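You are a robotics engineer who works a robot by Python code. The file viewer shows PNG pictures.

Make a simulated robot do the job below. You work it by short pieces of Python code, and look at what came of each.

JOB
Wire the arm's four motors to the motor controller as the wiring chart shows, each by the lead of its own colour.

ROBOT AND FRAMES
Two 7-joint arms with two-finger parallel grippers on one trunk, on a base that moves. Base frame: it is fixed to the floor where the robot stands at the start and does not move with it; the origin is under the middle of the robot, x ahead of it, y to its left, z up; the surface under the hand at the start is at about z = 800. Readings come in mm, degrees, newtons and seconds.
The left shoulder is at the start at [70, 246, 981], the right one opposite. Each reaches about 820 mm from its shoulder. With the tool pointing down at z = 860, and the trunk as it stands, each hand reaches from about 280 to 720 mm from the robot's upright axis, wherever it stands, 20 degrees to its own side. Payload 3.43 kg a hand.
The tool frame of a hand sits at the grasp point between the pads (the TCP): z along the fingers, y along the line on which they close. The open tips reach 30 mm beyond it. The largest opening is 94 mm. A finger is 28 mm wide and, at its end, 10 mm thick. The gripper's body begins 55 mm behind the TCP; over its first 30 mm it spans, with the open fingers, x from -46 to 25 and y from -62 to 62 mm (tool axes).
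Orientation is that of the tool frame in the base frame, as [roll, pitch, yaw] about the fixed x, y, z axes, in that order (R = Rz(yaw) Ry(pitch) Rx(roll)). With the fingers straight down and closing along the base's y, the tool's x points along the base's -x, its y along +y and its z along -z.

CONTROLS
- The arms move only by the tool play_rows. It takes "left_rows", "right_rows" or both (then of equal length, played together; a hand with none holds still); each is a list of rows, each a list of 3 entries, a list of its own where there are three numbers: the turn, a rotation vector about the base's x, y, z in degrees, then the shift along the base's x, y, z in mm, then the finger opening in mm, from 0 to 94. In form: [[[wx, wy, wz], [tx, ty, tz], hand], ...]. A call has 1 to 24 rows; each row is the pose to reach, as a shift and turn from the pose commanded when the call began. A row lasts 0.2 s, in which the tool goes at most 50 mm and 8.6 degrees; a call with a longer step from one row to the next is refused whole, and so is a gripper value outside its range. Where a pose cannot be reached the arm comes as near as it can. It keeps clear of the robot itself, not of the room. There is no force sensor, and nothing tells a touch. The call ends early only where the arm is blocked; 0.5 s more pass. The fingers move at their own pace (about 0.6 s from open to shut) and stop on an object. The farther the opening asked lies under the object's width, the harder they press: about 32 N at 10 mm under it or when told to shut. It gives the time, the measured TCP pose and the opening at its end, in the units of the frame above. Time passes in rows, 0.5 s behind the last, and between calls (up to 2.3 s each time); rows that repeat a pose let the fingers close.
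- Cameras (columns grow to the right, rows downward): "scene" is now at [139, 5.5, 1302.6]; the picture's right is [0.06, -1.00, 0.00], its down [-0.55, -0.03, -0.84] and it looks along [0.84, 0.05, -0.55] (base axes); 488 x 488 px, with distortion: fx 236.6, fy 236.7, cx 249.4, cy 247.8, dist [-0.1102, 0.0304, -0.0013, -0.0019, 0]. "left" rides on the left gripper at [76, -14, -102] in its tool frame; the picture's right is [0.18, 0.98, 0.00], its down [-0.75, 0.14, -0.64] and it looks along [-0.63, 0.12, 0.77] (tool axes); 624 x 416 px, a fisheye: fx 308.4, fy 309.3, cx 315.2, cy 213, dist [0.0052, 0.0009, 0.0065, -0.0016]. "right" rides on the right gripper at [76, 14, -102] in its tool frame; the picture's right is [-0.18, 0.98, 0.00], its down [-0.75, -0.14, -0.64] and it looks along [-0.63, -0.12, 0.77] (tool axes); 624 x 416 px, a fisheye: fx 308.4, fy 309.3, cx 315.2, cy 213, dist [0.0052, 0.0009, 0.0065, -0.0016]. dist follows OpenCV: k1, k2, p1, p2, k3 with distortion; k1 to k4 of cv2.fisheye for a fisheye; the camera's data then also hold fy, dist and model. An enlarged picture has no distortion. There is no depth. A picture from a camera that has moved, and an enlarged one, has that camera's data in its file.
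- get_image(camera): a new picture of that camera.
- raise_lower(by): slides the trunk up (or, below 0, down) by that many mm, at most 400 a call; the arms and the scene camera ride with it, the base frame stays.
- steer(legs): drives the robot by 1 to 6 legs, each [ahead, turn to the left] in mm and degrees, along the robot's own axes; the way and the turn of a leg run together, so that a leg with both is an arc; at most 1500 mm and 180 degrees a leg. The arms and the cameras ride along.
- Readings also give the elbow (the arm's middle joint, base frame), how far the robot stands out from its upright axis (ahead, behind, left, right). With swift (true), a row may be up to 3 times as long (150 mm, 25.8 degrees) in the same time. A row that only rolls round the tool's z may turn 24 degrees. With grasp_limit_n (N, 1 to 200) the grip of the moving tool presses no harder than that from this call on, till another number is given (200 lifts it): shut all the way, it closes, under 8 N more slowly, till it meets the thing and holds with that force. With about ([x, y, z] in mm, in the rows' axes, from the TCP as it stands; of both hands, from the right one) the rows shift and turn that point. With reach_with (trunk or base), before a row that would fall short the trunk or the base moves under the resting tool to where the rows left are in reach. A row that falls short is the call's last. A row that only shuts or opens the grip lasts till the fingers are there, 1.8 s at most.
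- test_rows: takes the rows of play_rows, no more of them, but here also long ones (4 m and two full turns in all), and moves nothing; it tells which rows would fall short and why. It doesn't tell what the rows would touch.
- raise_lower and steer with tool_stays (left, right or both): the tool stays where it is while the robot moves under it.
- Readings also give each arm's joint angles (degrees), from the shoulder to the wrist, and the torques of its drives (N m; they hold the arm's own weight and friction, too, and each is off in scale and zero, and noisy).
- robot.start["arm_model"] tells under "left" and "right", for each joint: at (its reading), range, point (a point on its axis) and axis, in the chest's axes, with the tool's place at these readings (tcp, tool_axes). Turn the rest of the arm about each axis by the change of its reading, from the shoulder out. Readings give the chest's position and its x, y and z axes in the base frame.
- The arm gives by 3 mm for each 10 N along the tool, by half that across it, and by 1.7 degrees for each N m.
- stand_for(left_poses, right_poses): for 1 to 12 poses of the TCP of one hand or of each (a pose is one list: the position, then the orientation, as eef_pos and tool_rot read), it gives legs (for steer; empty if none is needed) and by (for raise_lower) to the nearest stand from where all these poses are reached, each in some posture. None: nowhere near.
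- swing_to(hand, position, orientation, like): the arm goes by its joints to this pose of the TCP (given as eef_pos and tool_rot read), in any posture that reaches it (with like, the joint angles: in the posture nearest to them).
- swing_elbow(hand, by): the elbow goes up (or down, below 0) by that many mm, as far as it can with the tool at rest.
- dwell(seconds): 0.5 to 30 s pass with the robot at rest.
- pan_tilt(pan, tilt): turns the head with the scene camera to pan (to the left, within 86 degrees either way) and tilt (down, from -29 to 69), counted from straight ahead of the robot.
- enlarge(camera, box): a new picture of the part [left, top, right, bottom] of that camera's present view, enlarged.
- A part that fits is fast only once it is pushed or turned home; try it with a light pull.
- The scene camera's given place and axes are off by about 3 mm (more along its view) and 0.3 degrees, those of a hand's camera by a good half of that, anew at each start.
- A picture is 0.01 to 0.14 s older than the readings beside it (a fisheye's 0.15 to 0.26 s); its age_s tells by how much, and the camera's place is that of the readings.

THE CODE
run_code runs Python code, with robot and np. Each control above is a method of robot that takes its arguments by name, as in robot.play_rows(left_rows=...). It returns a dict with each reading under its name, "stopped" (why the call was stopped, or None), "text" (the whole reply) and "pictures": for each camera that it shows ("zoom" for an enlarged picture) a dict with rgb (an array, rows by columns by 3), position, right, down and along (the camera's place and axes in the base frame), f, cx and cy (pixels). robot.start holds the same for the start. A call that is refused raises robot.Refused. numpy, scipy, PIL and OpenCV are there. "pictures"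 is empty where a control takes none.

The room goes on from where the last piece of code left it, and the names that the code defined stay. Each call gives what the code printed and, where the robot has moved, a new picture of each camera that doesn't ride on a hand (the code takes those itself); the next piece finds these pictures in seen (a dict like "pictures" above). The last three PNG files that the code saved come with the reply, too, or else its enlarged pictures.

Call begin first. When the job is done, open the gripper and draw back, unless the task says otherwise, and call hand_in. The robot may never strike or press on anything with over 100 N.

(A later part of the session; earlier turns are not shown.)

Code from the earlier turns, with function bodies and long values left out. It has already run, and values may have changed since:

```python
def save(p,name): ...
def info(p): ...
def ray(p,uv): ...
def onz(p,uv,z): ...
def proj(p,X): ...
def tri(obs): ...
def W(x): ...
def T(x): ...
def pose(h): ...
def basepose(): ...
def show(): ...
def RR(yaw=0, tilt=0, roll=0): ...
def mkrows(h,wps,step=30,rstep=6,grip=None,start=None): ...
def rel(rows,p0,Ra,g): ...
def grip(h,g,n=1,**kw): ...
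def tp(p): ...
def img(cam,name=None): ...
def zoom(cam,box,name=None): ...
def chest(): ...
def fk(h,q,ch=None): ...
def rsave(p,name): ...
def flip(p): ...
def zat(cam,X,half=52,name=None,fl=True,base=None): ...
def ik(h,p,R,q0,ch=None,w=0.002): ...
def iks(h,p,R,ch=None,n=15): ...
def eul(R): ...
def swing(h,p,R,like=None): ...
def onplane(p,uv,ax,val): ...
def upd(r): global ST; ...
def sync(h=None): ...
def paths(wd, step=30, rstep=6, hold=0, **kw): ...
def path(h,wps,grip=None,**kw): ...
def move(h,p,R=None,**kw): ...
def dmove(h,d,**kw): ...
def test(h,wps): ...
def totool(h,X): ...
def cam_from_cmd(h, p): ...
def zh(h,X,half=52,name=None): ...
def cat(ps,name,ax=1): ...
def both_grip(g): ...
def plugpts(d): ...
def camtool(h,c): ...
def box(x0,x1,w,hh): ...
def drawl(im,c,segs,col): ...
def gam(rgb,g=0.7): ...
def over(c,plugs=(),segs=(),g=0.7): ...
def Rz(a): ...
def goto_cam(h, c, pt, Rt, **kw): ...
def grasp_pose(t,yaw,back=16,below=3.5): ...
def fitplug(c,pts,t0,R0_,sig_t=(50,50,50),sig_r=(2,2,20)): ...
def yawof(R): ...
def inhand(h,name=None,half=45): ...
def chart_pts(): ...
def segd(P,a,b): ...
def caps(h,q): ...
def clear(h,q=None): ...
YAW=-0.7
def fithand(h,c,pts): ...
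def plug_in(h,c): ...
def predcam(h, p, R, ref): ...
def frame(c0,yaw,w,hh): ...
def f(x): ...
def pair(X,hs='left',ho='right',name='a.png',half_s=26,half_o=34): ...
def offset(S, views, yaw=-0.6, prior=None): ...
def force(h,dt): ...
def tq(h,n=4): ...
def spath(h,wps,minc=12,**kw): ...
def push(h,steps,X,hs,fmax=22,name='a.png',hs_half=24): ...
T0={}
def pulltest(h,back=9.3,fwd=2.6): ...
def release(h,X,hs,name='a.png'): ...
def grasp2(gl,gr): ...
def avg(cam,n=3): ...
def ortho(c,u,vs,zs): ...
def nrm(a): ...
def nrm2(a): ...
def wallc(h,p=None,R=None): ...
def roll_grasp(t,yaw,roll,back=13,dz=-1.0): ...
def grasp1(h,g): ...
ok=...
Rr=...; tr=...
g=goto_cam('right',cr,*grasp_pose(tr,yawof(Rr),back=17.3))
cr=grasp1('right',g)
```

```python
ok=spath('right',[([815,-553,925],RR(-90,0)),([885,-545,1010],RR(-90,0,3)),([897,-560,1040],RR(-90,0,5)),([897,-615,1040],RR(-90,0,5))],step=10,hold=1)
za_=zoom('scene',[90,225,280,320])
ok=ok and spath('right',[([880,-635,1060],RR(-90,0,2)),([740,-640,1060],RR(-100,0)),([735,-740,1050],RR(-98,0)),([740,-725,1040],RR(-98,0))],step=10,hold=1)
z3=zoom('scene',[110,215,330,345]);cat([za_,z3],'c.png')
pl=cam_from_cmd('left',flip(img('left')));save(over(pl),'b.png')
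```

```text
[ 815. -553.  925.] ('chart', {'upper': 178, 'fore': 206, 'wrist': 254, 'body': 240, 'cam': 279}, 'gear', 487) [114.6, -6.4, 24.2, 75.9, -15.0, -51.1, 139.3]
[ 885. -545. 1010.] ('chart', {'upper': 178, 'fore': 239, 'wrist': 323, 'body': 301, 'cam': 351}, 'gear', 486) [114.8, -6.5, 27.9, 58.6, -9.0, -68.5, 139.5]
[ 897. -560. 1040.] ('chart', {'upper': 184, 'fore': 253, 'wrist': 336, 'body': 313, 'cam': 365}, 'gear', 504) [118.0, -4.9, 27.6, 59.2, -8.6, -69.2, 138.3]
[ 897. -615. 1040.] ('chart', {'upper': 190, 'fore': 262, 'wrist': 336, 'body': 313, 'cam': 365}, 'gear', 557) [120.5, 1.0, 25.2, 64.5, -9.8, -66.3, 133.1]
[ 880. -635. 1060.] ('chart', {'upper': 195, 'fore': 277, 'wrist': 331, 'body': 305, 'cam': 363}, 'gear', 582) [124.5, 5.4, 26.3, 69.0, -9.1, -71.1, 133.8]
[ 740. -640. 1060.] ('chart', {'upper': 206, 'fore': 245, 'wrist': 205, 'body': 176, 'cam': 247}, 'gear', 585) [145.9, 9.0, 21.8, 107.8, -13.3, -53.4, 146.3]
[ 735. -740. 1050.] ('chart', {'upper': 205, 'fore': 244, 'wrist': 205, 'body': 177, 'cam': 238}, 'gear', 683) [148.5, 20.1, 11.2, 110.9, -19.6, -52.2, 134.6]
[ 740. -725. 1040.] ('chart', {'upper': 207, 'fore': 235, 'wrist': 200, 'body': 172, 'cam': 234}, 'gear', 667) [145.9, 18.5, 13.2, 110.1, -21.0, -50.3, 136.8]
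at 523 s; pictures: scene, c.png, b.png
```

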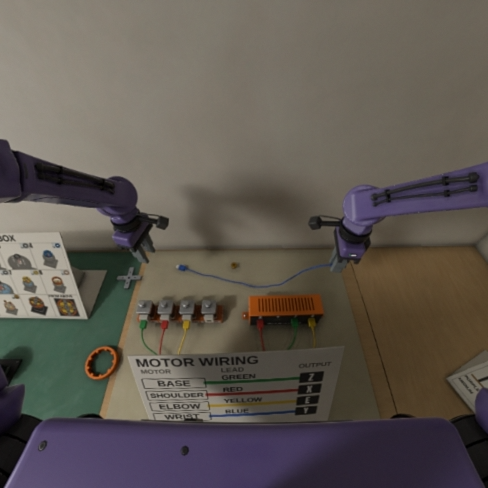

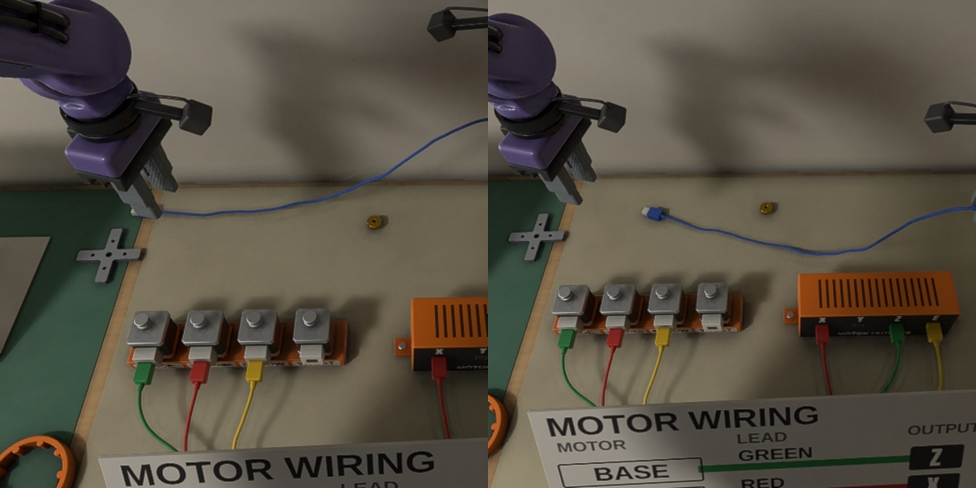

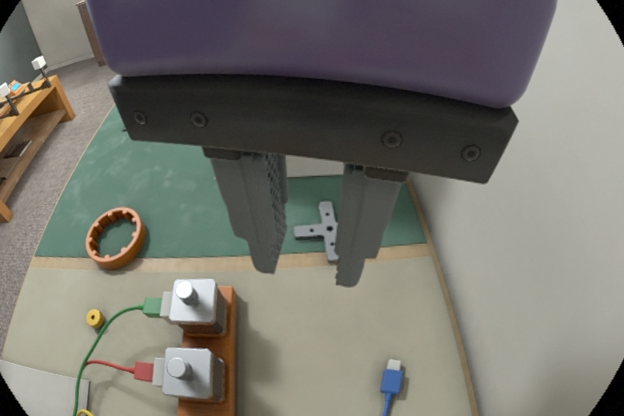

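```python
a=onz(pl,(395,361),812);b=onz(pl,(389,393),814);print(a,b)
yw=np.degrees(np.arctan2(a[1]-b[1],a[0]-b[0]));print(yw)
t=a-Rz(yw)[:,0]*8;t[2]=808
p,R=grasp_pose(t,yw);print(p,wallc('left',p,R))
ok=spath('left',[(p+[-5,0,110],R),(p+[-2,0,45],R)],step=15,hold=3)
cl=zh('left',t-Rz(yw)[:,0]*8,52);save(over(cl),'a.png')
```

```text
[ 886.54 -232.82  812.  ] [ 874.49 -264.69  814.  ]
69.2932612032734
[ 878.05 -255.27  834.5 ] 22.686739103009245
[ 873. -255.  944.] ('chart', {'upper': 173, 'fore': 242, 'wrist': 318, 'body': 303, 'cam': 326}, 'gear', 251) [116.2, 8.4, 12.2, 72.1, -5.7, -54.6, 97.5]
[ 876. -255.  880.] ('chart', {'upper': 152, 'fore': 208, 'wrist': 323, 'body': 320, 'cam': 335}, 'gear', 236) [105.3, 7.0, 11.8, 63.9, -5.9, -50.8, 95.0]
at 527 s; pictures: scene, a.png
```

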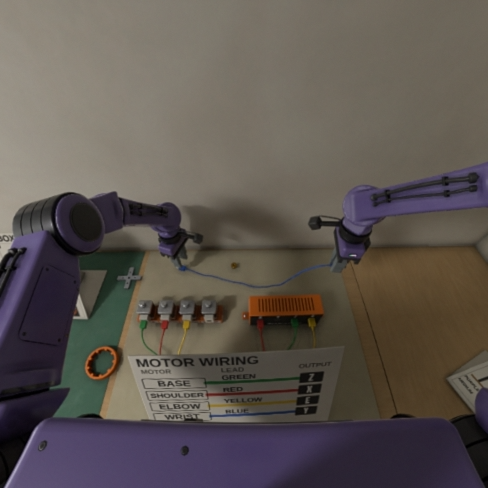

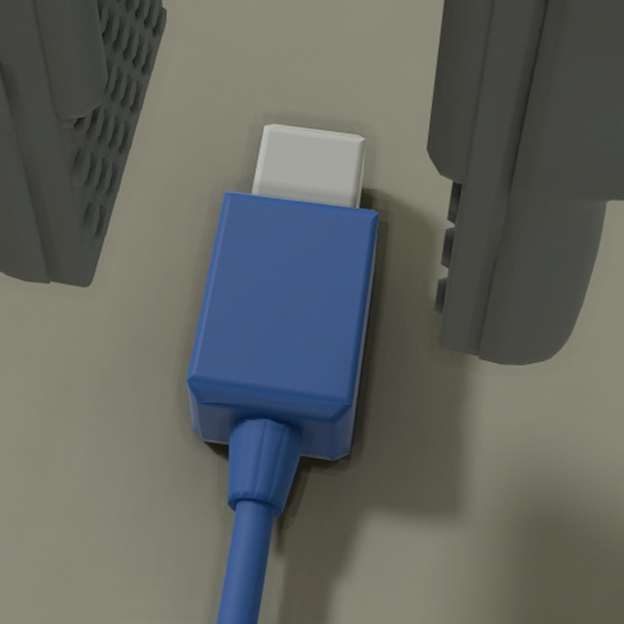

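```python
tl,Rl=fitplug(cl,{'FL':(225,192),'FR':(377,210),'RL':(188,379),'RR':(352,402),'tL':(265,123),'tR':(365,136),'bRL':(195,438),'bRR':(348,460)},t,Rz(yw),sig_t=(30,30,2))
g=goto_cam('left',cl,*grasp_pose(tl,yawof(Rl),back=17));print(g[0])
grip('left',25,n=2)
move('left',g[0]+[0,0,14],g[1],step=8,hold=3)
cl=zh('left',tl-Rl[:,0]*10,55);save(over(cl,[(tl,Rl)]),'a.png');print(camtool('left',cl)[0]-grasp_pose(tl,yawof(Rl),back=17)[0])
```

```text
fit [ 881.8  -239.17  806.46] [-0.56  2.34 71.42] rms 0.43
[ 873.35 -255.16  834.66]
[ 0.12 -0.38 14.74]
at 529 s; pictures: scene, a.png
```

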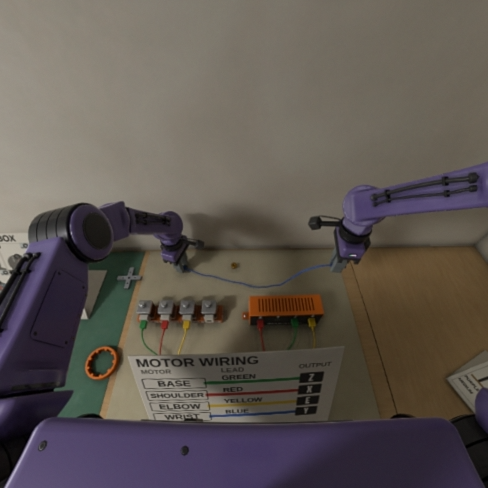

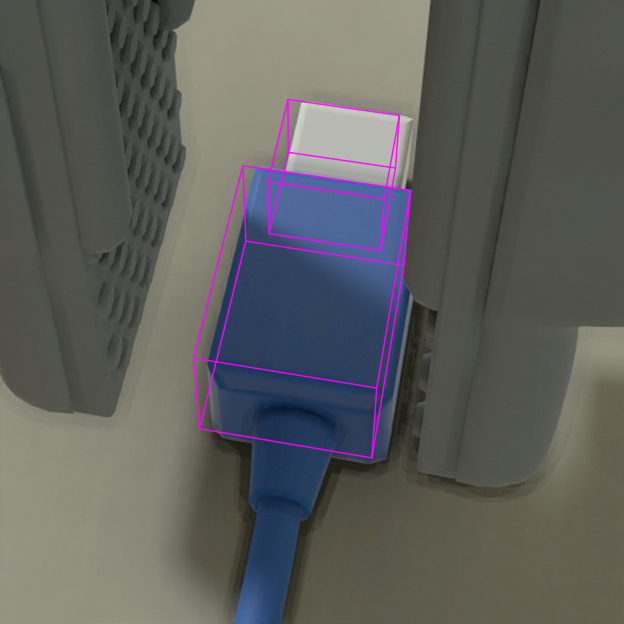

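```python
tl2=tl+Rz(yawof(Rl))@np.array([0,-1.3,0])
g=goto_cam('left',cl,*grasp_pose(tl2,yawof(Rl),back=17));g[0][2]=834.7;print(g[0])
cl=grasp1('left',g)
```

```text
[ 874.46 -255.19  834.7 ]
15.8
at 534 s; pictures: scene, a.png
```

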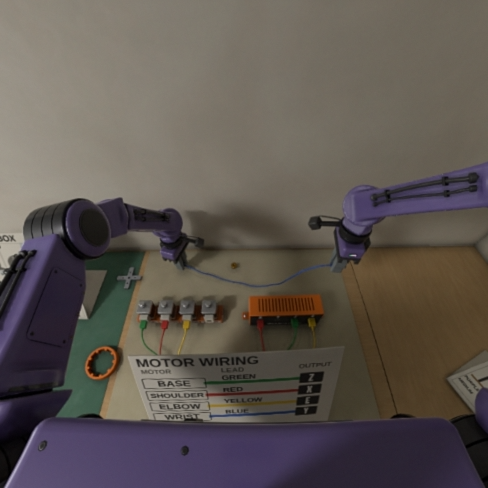

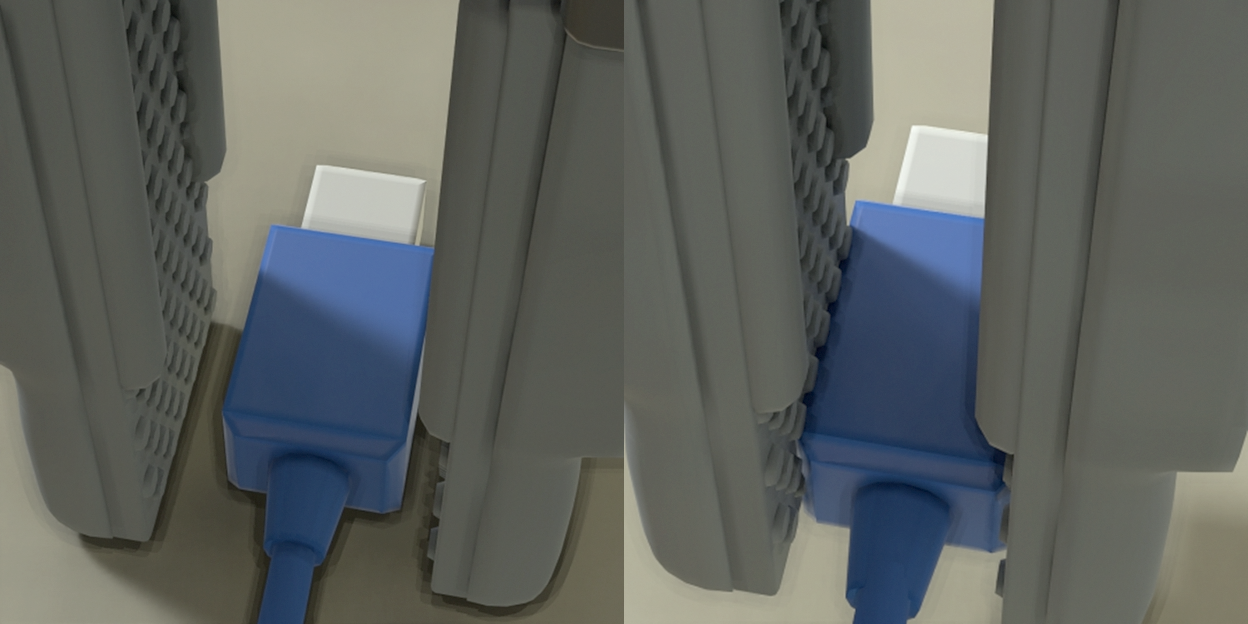

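```python
ok=paths({'left':[([850,-245,950],RR(78)),([785,-230,1070],RR(85))],'right':[([765,-735,1060],RR(-95)),([780,-742,1070],RR(-85))]},step=20,hold=1);print(clear('left'),clear('right'))
ok=ok and paths({'left':[([645,-225,1070],RR(70)),([645,-250,1070],RR(25)),([645,-280,1050],RR(YAW))],'right':[([645,-728,1070],RR(-70)),([645,-650,1070],RR(-25)),([645,-590,1050],RR(YAW))]},step=20,rstep=5,hold=2);show()
z3=zoom('scene',[115,190,365,440],'c.png')
print(clear('left'),clear('right'))
pl=flip(img('left'));pr=flip(img('right'));cat([pl,pr],'a.png')
```

```text
('chart', {'upper': 186, 'fore': 282, 'wrist': 257, 'body': 229, 'cam': 285}, 'gear', 241) ('chart', {'upper': 205, 'fore': 280, 'wrist': 252, 'body': 226, 'cam': 275}, 'gear', 682)
left [ 647.8  -279.69 1049.1 ] x [-1.    0.01  0.  ] z [-0. -0. -1.] grip 15.8 q [158.1, 25.9, 16.3, 133.5, -35.9, -48.1, 60.5] elbow [ 474.16 -118.16 1476.9 ]
right [ 646.93 -588.04 1051.3 ] x [-1.    0.01  0.  ] z [-0.    0.01 -1.  ] grip 15.7 q [140.6, 23.8, 41.3, 125.3, -40.9, -59.3, 83.7] elbow [ 521.53 -829.22 1439.5 ]
base [ 270.1 -474.5   -1.6] chest z 1243.3 t 542.5
('chart', {'upper': 186, 'fore': 177, 'wrist': 123, 'body': 126, 'cam': 90}, 'gear', 300) ('chart', {'upper': 205, 'fore': 176, 'wrist': 120, 'body': 122, 'cam': 90}, 'gear', 584)
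at 543 s; pictures: scene, c.png, a.png
```

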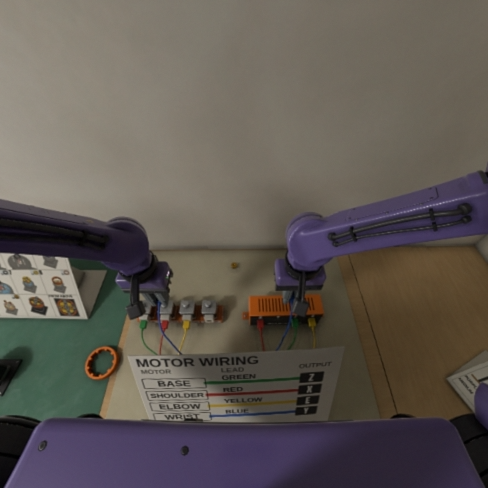

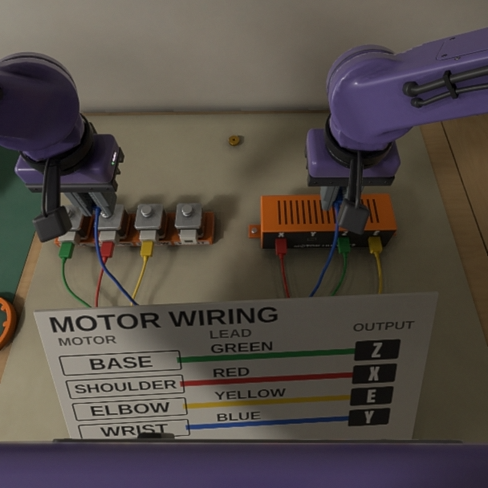

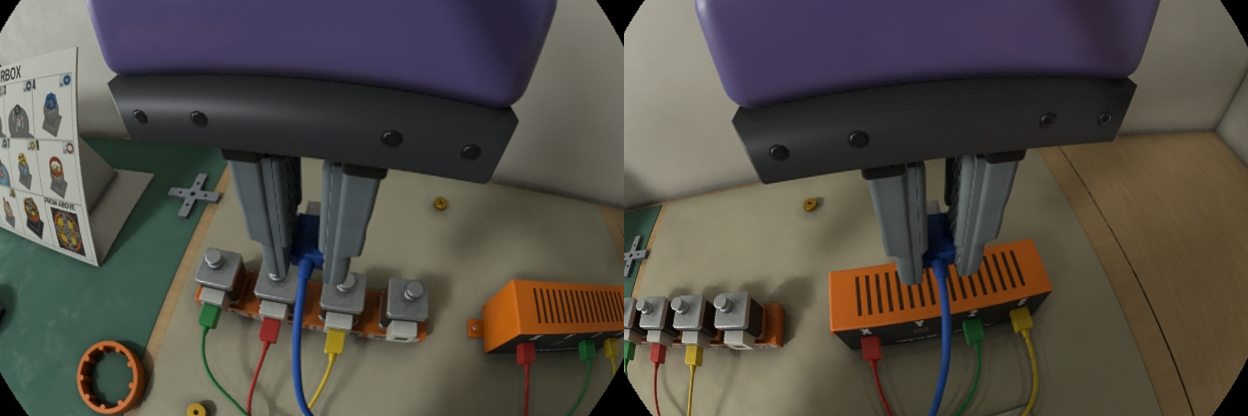

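```python
ok=paths({'right':[([640,-576.7,985],RR(YAW)),([636,-576.7,935],RR(YAW)),([624,-576.7,905],RR(YAW))],'left':[([660,-290,1020],RR(-10)),([665,-300,990],RR(-25,5)),([665,-310,970],RR(-45,10))]},step=12,rstep=5,hold=1)
print(clear('left'),clear('right'))
ok=ok and spath('left',[([658,-325,950],RR(-58,25)),([648,-338,938],RR(-63,37))],step=12,rstep=5,hold=3)
pl=flip(img('left'));pr=flip(img('right'));cat([over(pl),over(pr)],'b.png')
```

```text
('chart', {'upper': 186, 'fore': 115, 'wrist': 97, 'body': 92, 'cam': 56}, 'gear', 299) ('chart', {'upper': 196, 'fore': 68, 'wrist': 65, 'body': 106, 'cam': 28}, 'gear', 561)
[ 658. -325.  950.] ('chart', {'upper': 186, 'fore': 77, 'wrist': 74, 'body': 78, 'cam': 68}, 'gear', 299) [134.4, 38.8, 16.4, 134.8, -112.6, -18.9, 46.2]
[ 648. -338.  938.] ('chart', {'upper': 184, 'fore': 46, 'wrist': 48, 'body': 75, 'cam': 76}, 'gear', 277) [122.9, 56.9, 21.4, 135.4, -132.9, -18.2, 43.8]
at 549 s; pictures: scene, b.png
```

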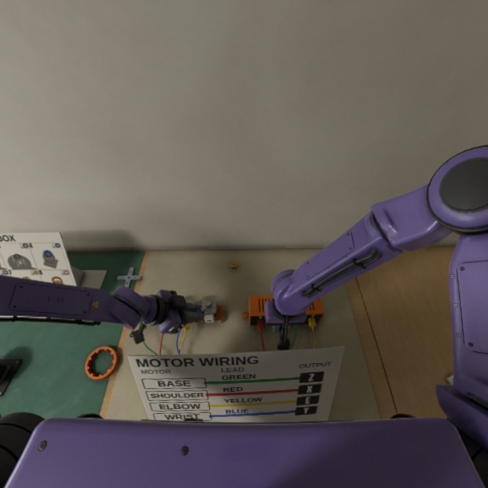

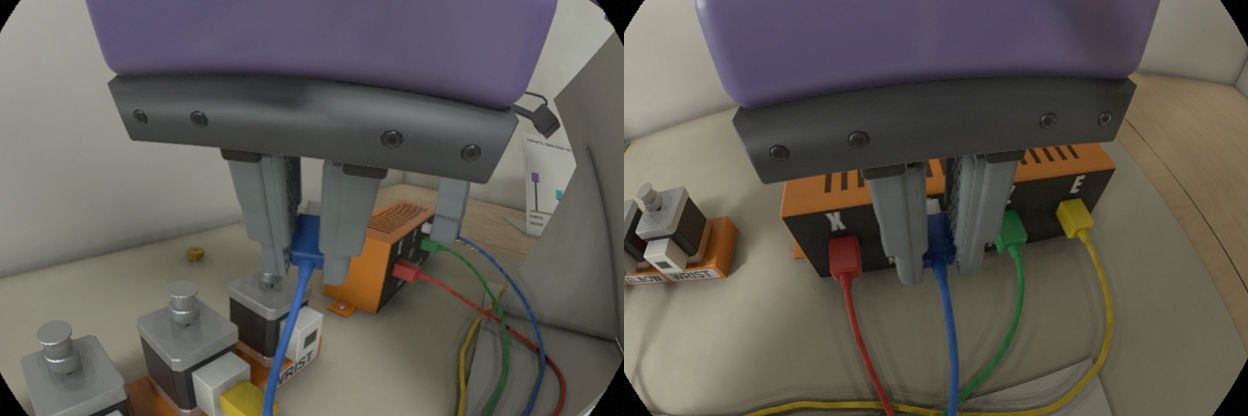

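```python
ok=spath('right',[([624,-576.7,871],RR(YAW))],step=8,hold=3)
S4,E4=pair([652,-575,849],'left','right',half_s=28,half_o=45)
```

```text
[ 624. -577.  871.] ('chart', {'upper': 188, 'fore': 63, 'wrist': 65, 'body': 123, 'cam': 45}, 'gear', 558) [118.3, 2.9, 28.8, 117.8, -73.4, -30.6, 99.2]
at 551 s; pictures: scene, a.png
```

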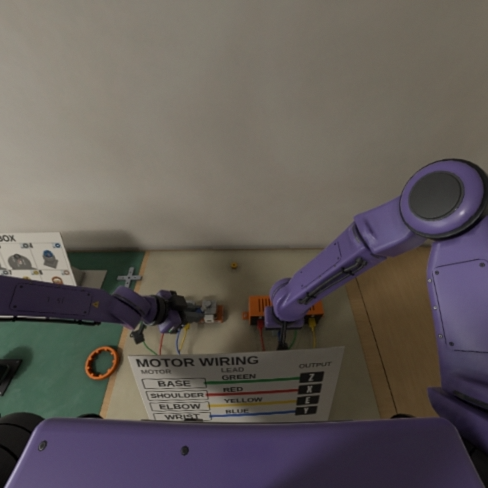

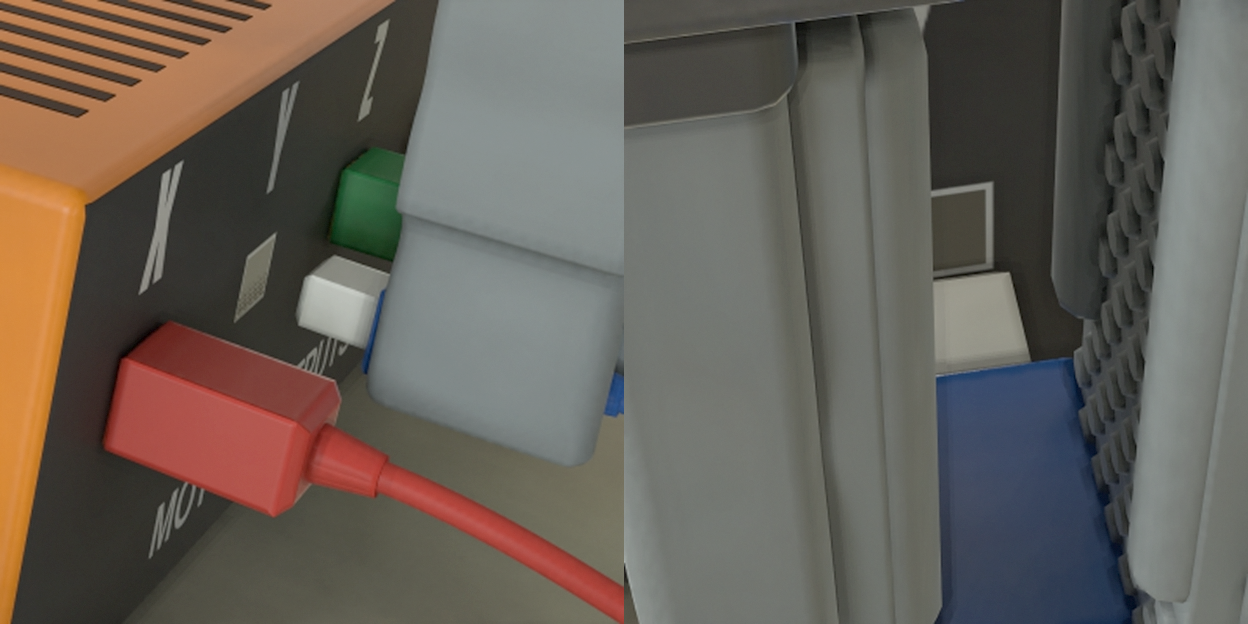

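```python
SY=np.array([660.6,-576.4,846.5])
d=offset(SY,[(S4,{'TL':(247,256),'TR':(277,232),'BL':(233,323),'BR':(264,297)},{'TL':(305,276),'TR':(335,254),'BL':(295,325)}),(E4,{'TR':(370,181),'BR':(369,268)},{'TR':(386,270)})])
if abs(d[1])<4 and abs(d[2])<5:
    dmove('right',np.array([-2.3,0,0])-d,step=3,hold=3)
S4,E4=pair([656,-575,849],'left','right',half_s=24,half_o=36)
```

```text
offset [-8.54 -0.76  0.37] dp [-0.49 -5.14  1.71  0.09 -0.16 -1.37] rms 1.39
at 552 s; pictures: scene, a.png
```

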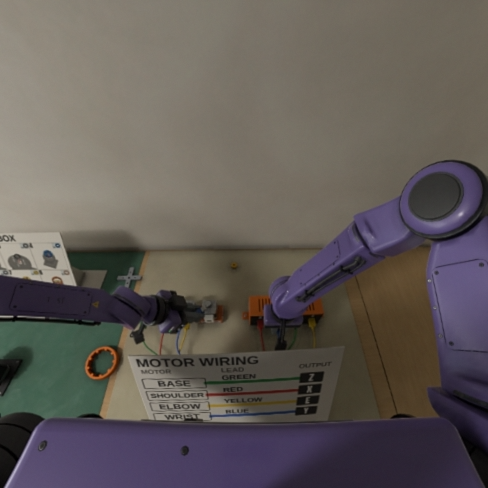

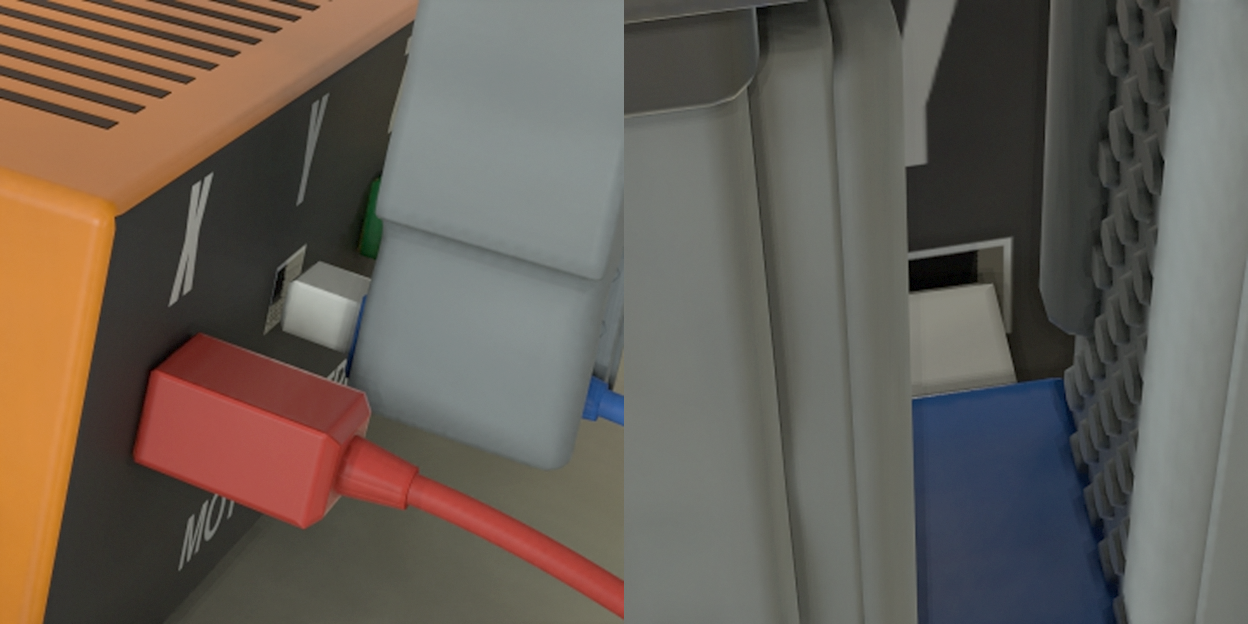

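```python
d=offset(SY,[(S4,{'TL':(276,267),'TR':(306,244),'BL':(263,334)},{'TL':(292,282),'TR':(321,260),'BL':(281,331)}),(E4,{'TR':(389,237),'BR':(387,331)},{'TR':(370,283)})])
dmove('right',np.array([-2.1,0,0])-d*[1,0.85,1],step=2,hold=2);T0['right']=tq('right')
push('right',[3,3],[656,-575,849],'left',fmax=12)
```

```text
offset [-2.75  0.76 -0.25] dp [-0.35 -4.91  1.81  2.21  0.21 -4.01] rms 1.17
step 3 F [2.98 0.03 1.8 ] read [ 634.59 -574.78  870.4 ] cmd [ 633.89 -576.61  870.88] grip 15.7
step 3 F [ 5.33 -0.28  3.49] read [ 636.88 -575.24  870.2 ] cmd [ 636.89 -576.64  870.88] grip 15.7
at 558 s; pictures: scene, a.png
```

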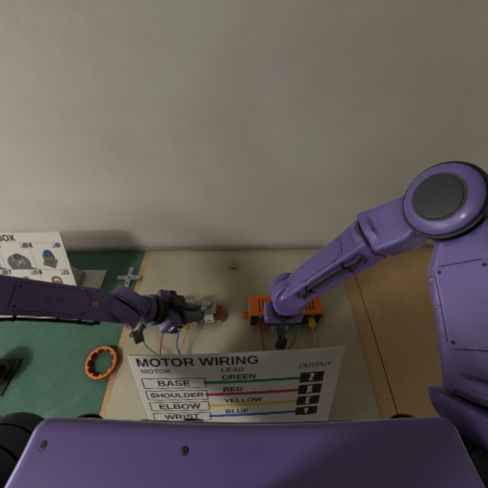

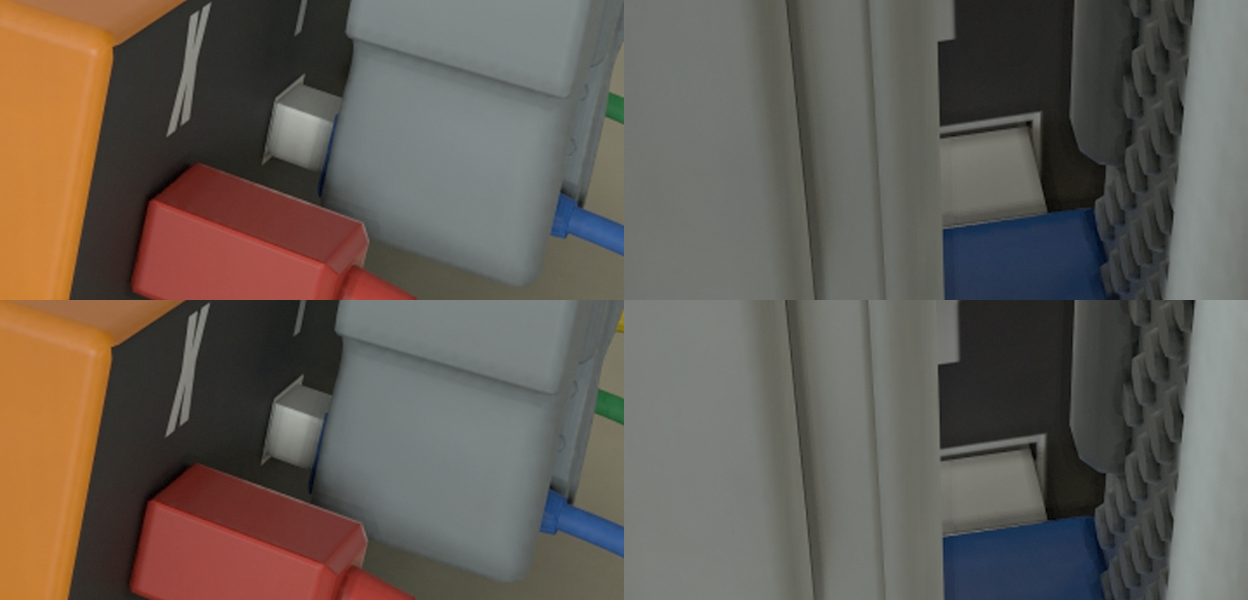

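```python
push('right',[4,3.5,3.2,2.6],[656,-575,849],'left')
```

```text
step 4 F [8.68 0.06 3.99] read [ 638.43 -574.56  871.9 ] cmd [ 640.89 -576.69  870.88] grip 15.7
step 3.5 F [12.48  0.09  4.48] read [ 639.74 -576.99  871.6 ] cmd [ 644.39 -576.72  870.88] grip 15.7
step 3.2 F [10.41 -0.18  4.91] read [ 644.36 -575.03  871.2 ] cmd [ 647.59 -576.76  870.88] grip 15.7
step 2.6 F [15.45  0.54  2.27] read [ 644.9  -575.03  871.3 ] cmd [ 650.19 -576.78  870.88] grip 15.7
at 565 s; pictures: scene, a.png
```

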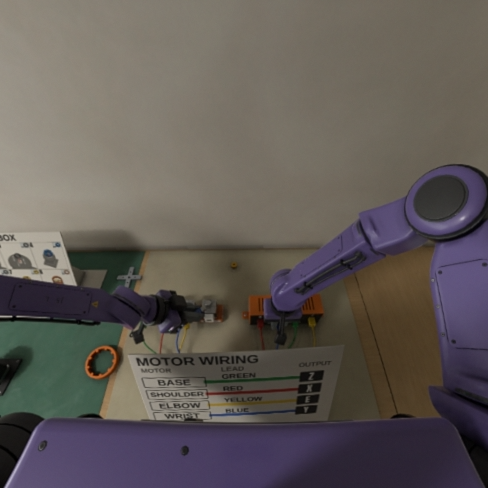

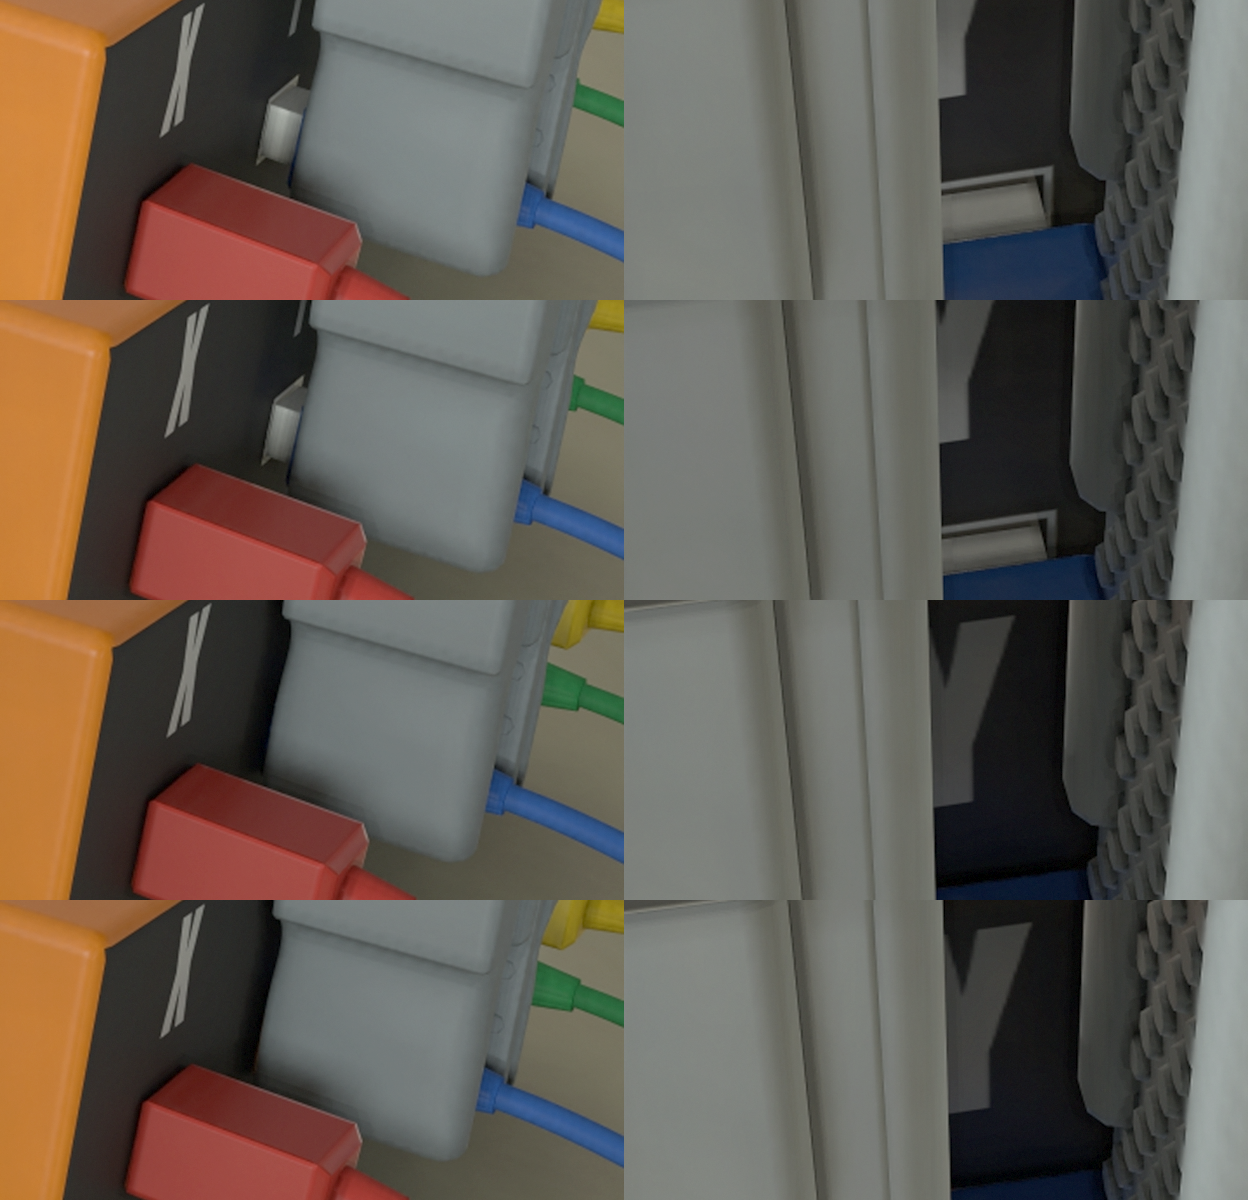

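```python
if pulltest('right',10.0,3.0):
    release('right',[650,-577,847],'left',name='b.png')
    ok=spath('right',[([662,-600,955],RR(20,0)),([668,-610,955],RR(50,10)),([660,-600,945],RR(60,25)),([650,-590,937],RR(64,37))],step=12,rstep=5,hold=1)
    ok=ok and spath('left',[([658,-340,948],RR(-52,20)),([655,-360,950],RR(-22,4)),([636,-369,935],RR(YAW)),([624,-369,905],RR(YAW))],step=12,rstep=5,hold=2)
    pl=flip(img('left'));pr=flip(img('right'));cat([over(pl),over(pr)],'a.png')
```

```text
pull F [-4.75 -0.19  2.79] moved [-0.6   0.12 -0.4 ]
neutral F [ 0.95 -0.12  2.87] cmd [ 643.19 -576.71  870.88]
('chart', {'upper': 198, 'fore': 89, 'wrist': 81, 'body': 112, 'cam': 34}, 'gear', 558)
[ 662. -600.  955.] ('chart', {'upper': 201, 'fore': 122, 'wrist': 101, 'body': 110, 'cam': 45}, 'gear', 585) [125.8, 20.0, 36.2, 119.7, -58.6, -49.3, 66.1]
[ 668. -610.  955.] ('chart', {'upper': 203, 'fore': 107, 'wrist': 94, 'body': 90, 'cam': 57}, 'gear', 621) [124.4, 30.7, 36.0, 125.0, -76.4, -43.9, 41.2]
[ 660. -600.  945.] ('chart', {'upper': 202, 'fore': 69, 'wrist': 67, 'body': 76, 'cam': 67}, 'gear', 639) [119.9, 42.2, 34.5, 130.5, -102.9, -31.4, 38.6]
[ 650. -590.  937.] ('chart', {'upper': 201, 'fore': 41, 'wrist': 42, 'body': 69, 'cam': 70}, 'gear', 645) [110.3, 52.6, 37.7, 132.3, -123.1, -24.4, 38.7]
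[ 658. -340.  948.] ('chart', {'upper': 186, 'fore': 77, 'wrist': 73, 'body': 79, 'cam': 56}, 'gear', 315) [130.2, 36.2, 24.1, 133.8, -104.9, -29.1, 54.4]
[ 655. -360.  950.] ('chart', {'upper': 185, 'fore': 105, 'wrist': 91, 'body': 101, 'cam': 37}, 'gear', 350) [129.7, 20.1, 31.1, 125.9, -69.2, -40.9, 72.0]
[ 636. -369.  935.] ('chart', {'upper': 185, 'fore': 94, 'wrist': 80, 'body': 106, 'cam': 27}, 'gear', 363) [128.6, 13.9, 30.3, 125.1, -64.0, -38.1, 91.6]
[ 624. -369.  905.] ('chart', {'upper': 182, 'fore': 71, 'wrist': 68, 'body': 109, 'cam': 31}, 'gear', 362) [125.0, 9.2, 27.7, 124.7, -72.1, -32.1, 97.6]
at 585 s; pictures: scene, b.png, a.png
```

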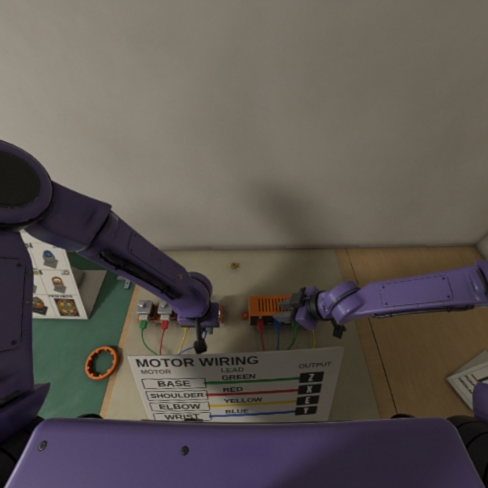

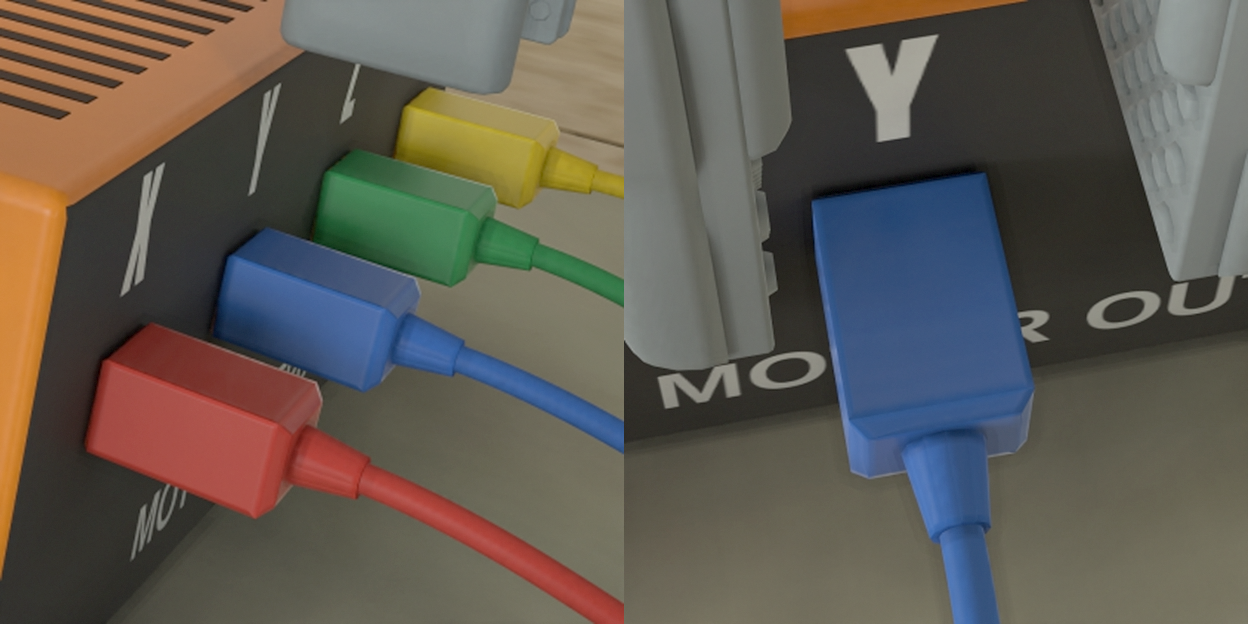

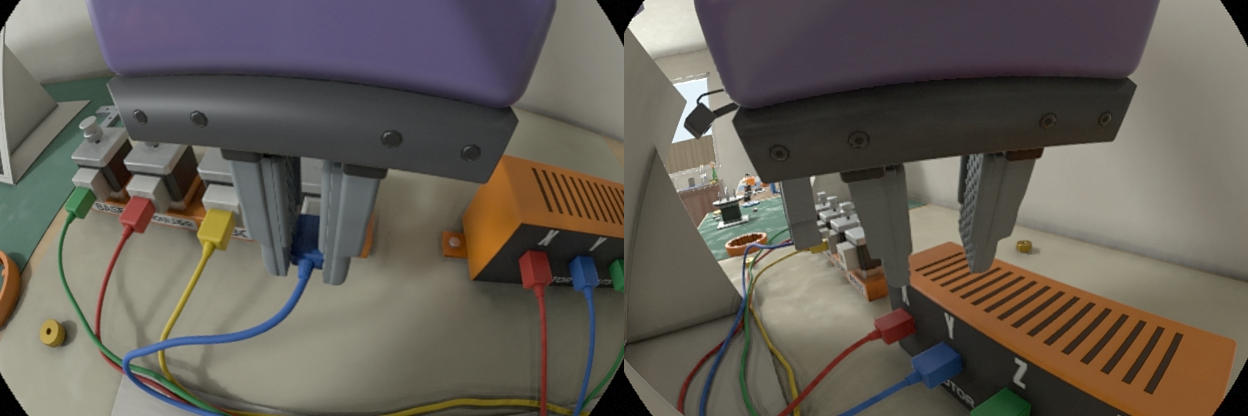

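```python
ok=spath('left',[([623,-368.7,874.3],RR(YAW))],step=8,hold=3)
S4,E4=pair([652,-370,848],'right','left',half_s=26,half_o=45)
```

```text
[ 623. -369.  874.] ('chart', {'upper': 178, 'fore': 66, 'wrist': 68, 'body': 125, 'cam': 47}, 'gear', 356) [120.0, 6.1, 25.6, 121.5, -78.8, -28.7, 102.0]
at 587 s; pictures: scene, a.png
```

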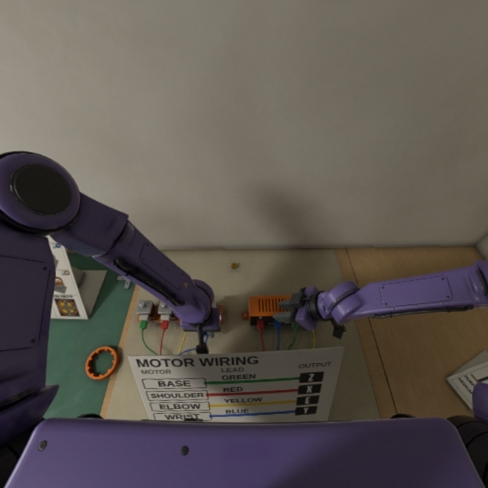

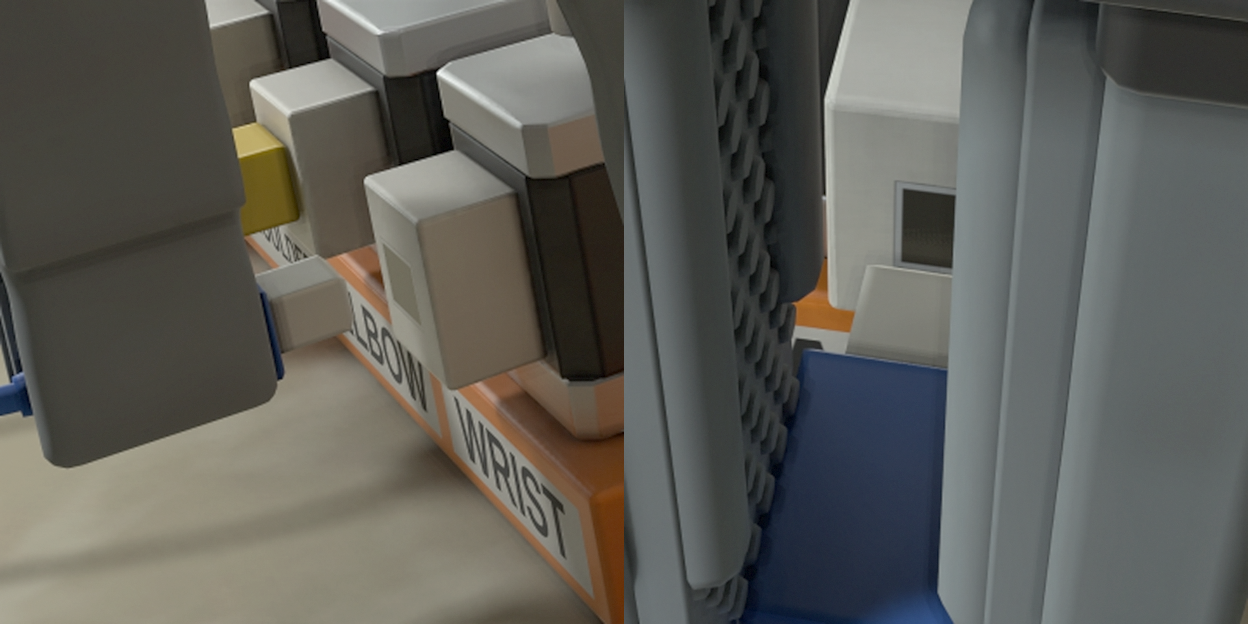

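```python
SW=np.array([660,-369,847])
d=offset(SW,[(S4,{'TL':(382,238),'TR':(409,264),'BR':(421,327),'BL':(393,299)},{'TL':(318,254),'TR':(344,277),'BR':(353,330)}),(E4,{'TL':(271,180),'BL':(270,265)},{'TL':(243,264)})])
if abs(d[1])<4 and abs(d[2])<5:
    dmove('left',np.array([-2.8,0,0])-d,step=3,hold=3)
S4,E4=pair([655,-370,848],'right','left',half_s=24,half_o=36)
```

```text
offset [-9.01  2.02  0.9 ] dp [ 6.06 12.27 -5.29  2.87 -2.07 -1.5 ] rms 1.32
at 588 s; pictures: scene, a.png
```

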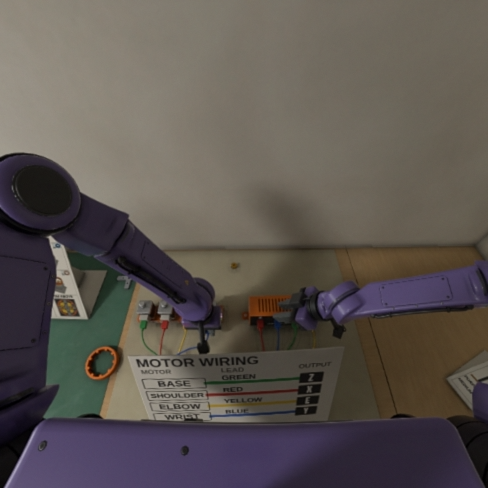

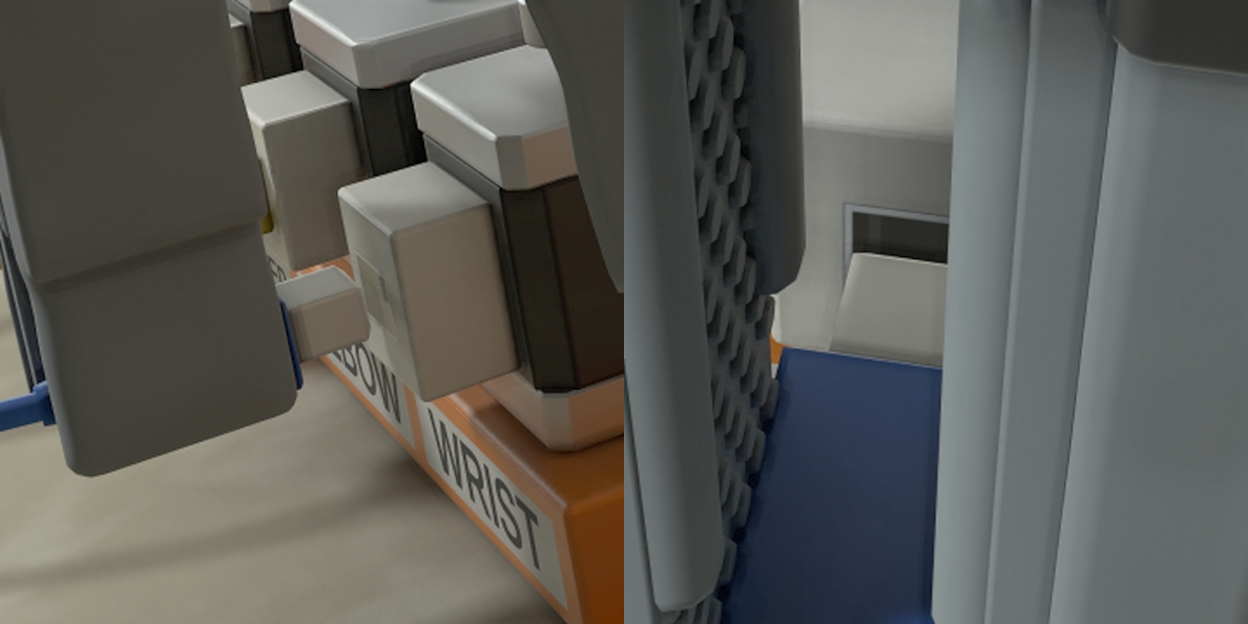

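```python
d=offset(SW,[(S4,{'TL':(356,250),'TR':(383,277),'BR':(395,340)},{'TL':(333,266),'TR':(358,288),'BR':(368,341)}),(E4,{'TL':(220,202)},{'TL':(229,251)})])
dmove('left',np.array([-2.1,0,0.0])-d,step=2,hold=2);T0['left']=tq('left')
push('left',[3,3],[655,-370,848],'right',fmax=12)
```

```text
offset [-3.65 -0.08  0.13] dp [ 5.83 10.8  -5.17  3.44 -1.53 -0.6 ] rms 1.22
step 3 F [0.85 0.25 1.74] read [ 635.32 -369.66  872.4 ] cmd [ 633.76 -370.68  873.27] grip 15.8
step 3 F [ 3.37 -0.22  1.91] read [ 637.74 -369.21  872.6 ] cmd [ 636.76 -370.71  873.27] grip 15.8
at 594 s; pictures: scene, a.png
```

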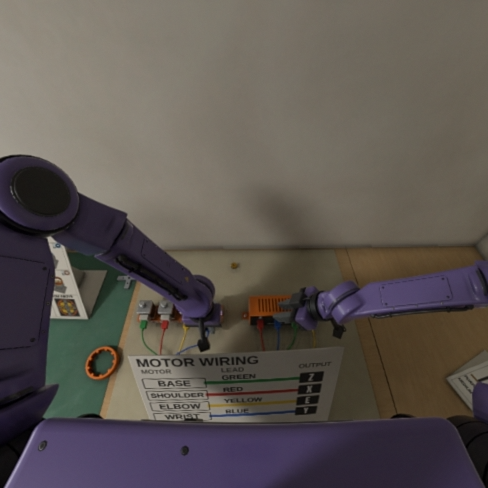

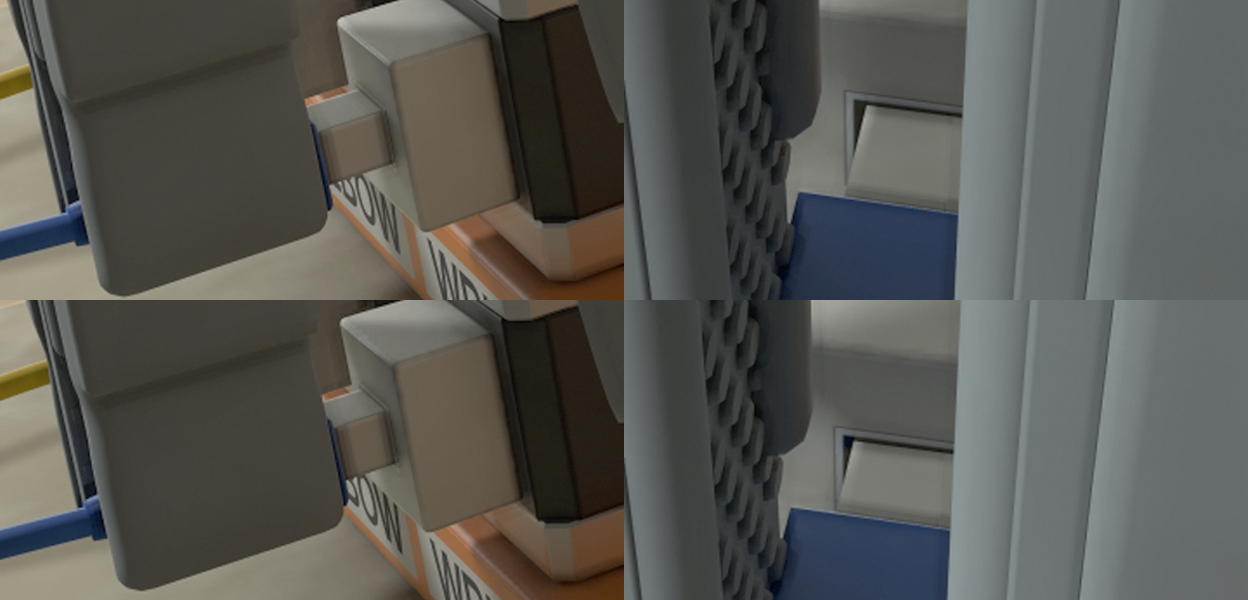

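```python
push('left',[4,3.5,3.2,2.7],[655,-370,848],'right')
```

```text
step 4 F [ 5.34 -0.33 -0.34] read [ 639.65 -369.84  872.7 ] cmd [ 640.76 -370.75  873.27] grip 15.8
step 3.5 F [9.69 1.07 0.31] read [ 640.72 -369.83  871.9 ] cmd [ 644.26 -370.79  873.27] grip 15.8
step 3.2 F [ 9.07 -0.66  2.53] read [ 643.95 -369.8   872.2 ] cmd [ 647.46 -370.82  873.27] grip 15.8
step 2.7 F [12.81 -0.41 -0.04] read [ 645.39 -370.78  871.7 ] cmd [ 650.16 -370.85  873.27] grip 15.8
at 602 s; pictures: scene, a.png
```

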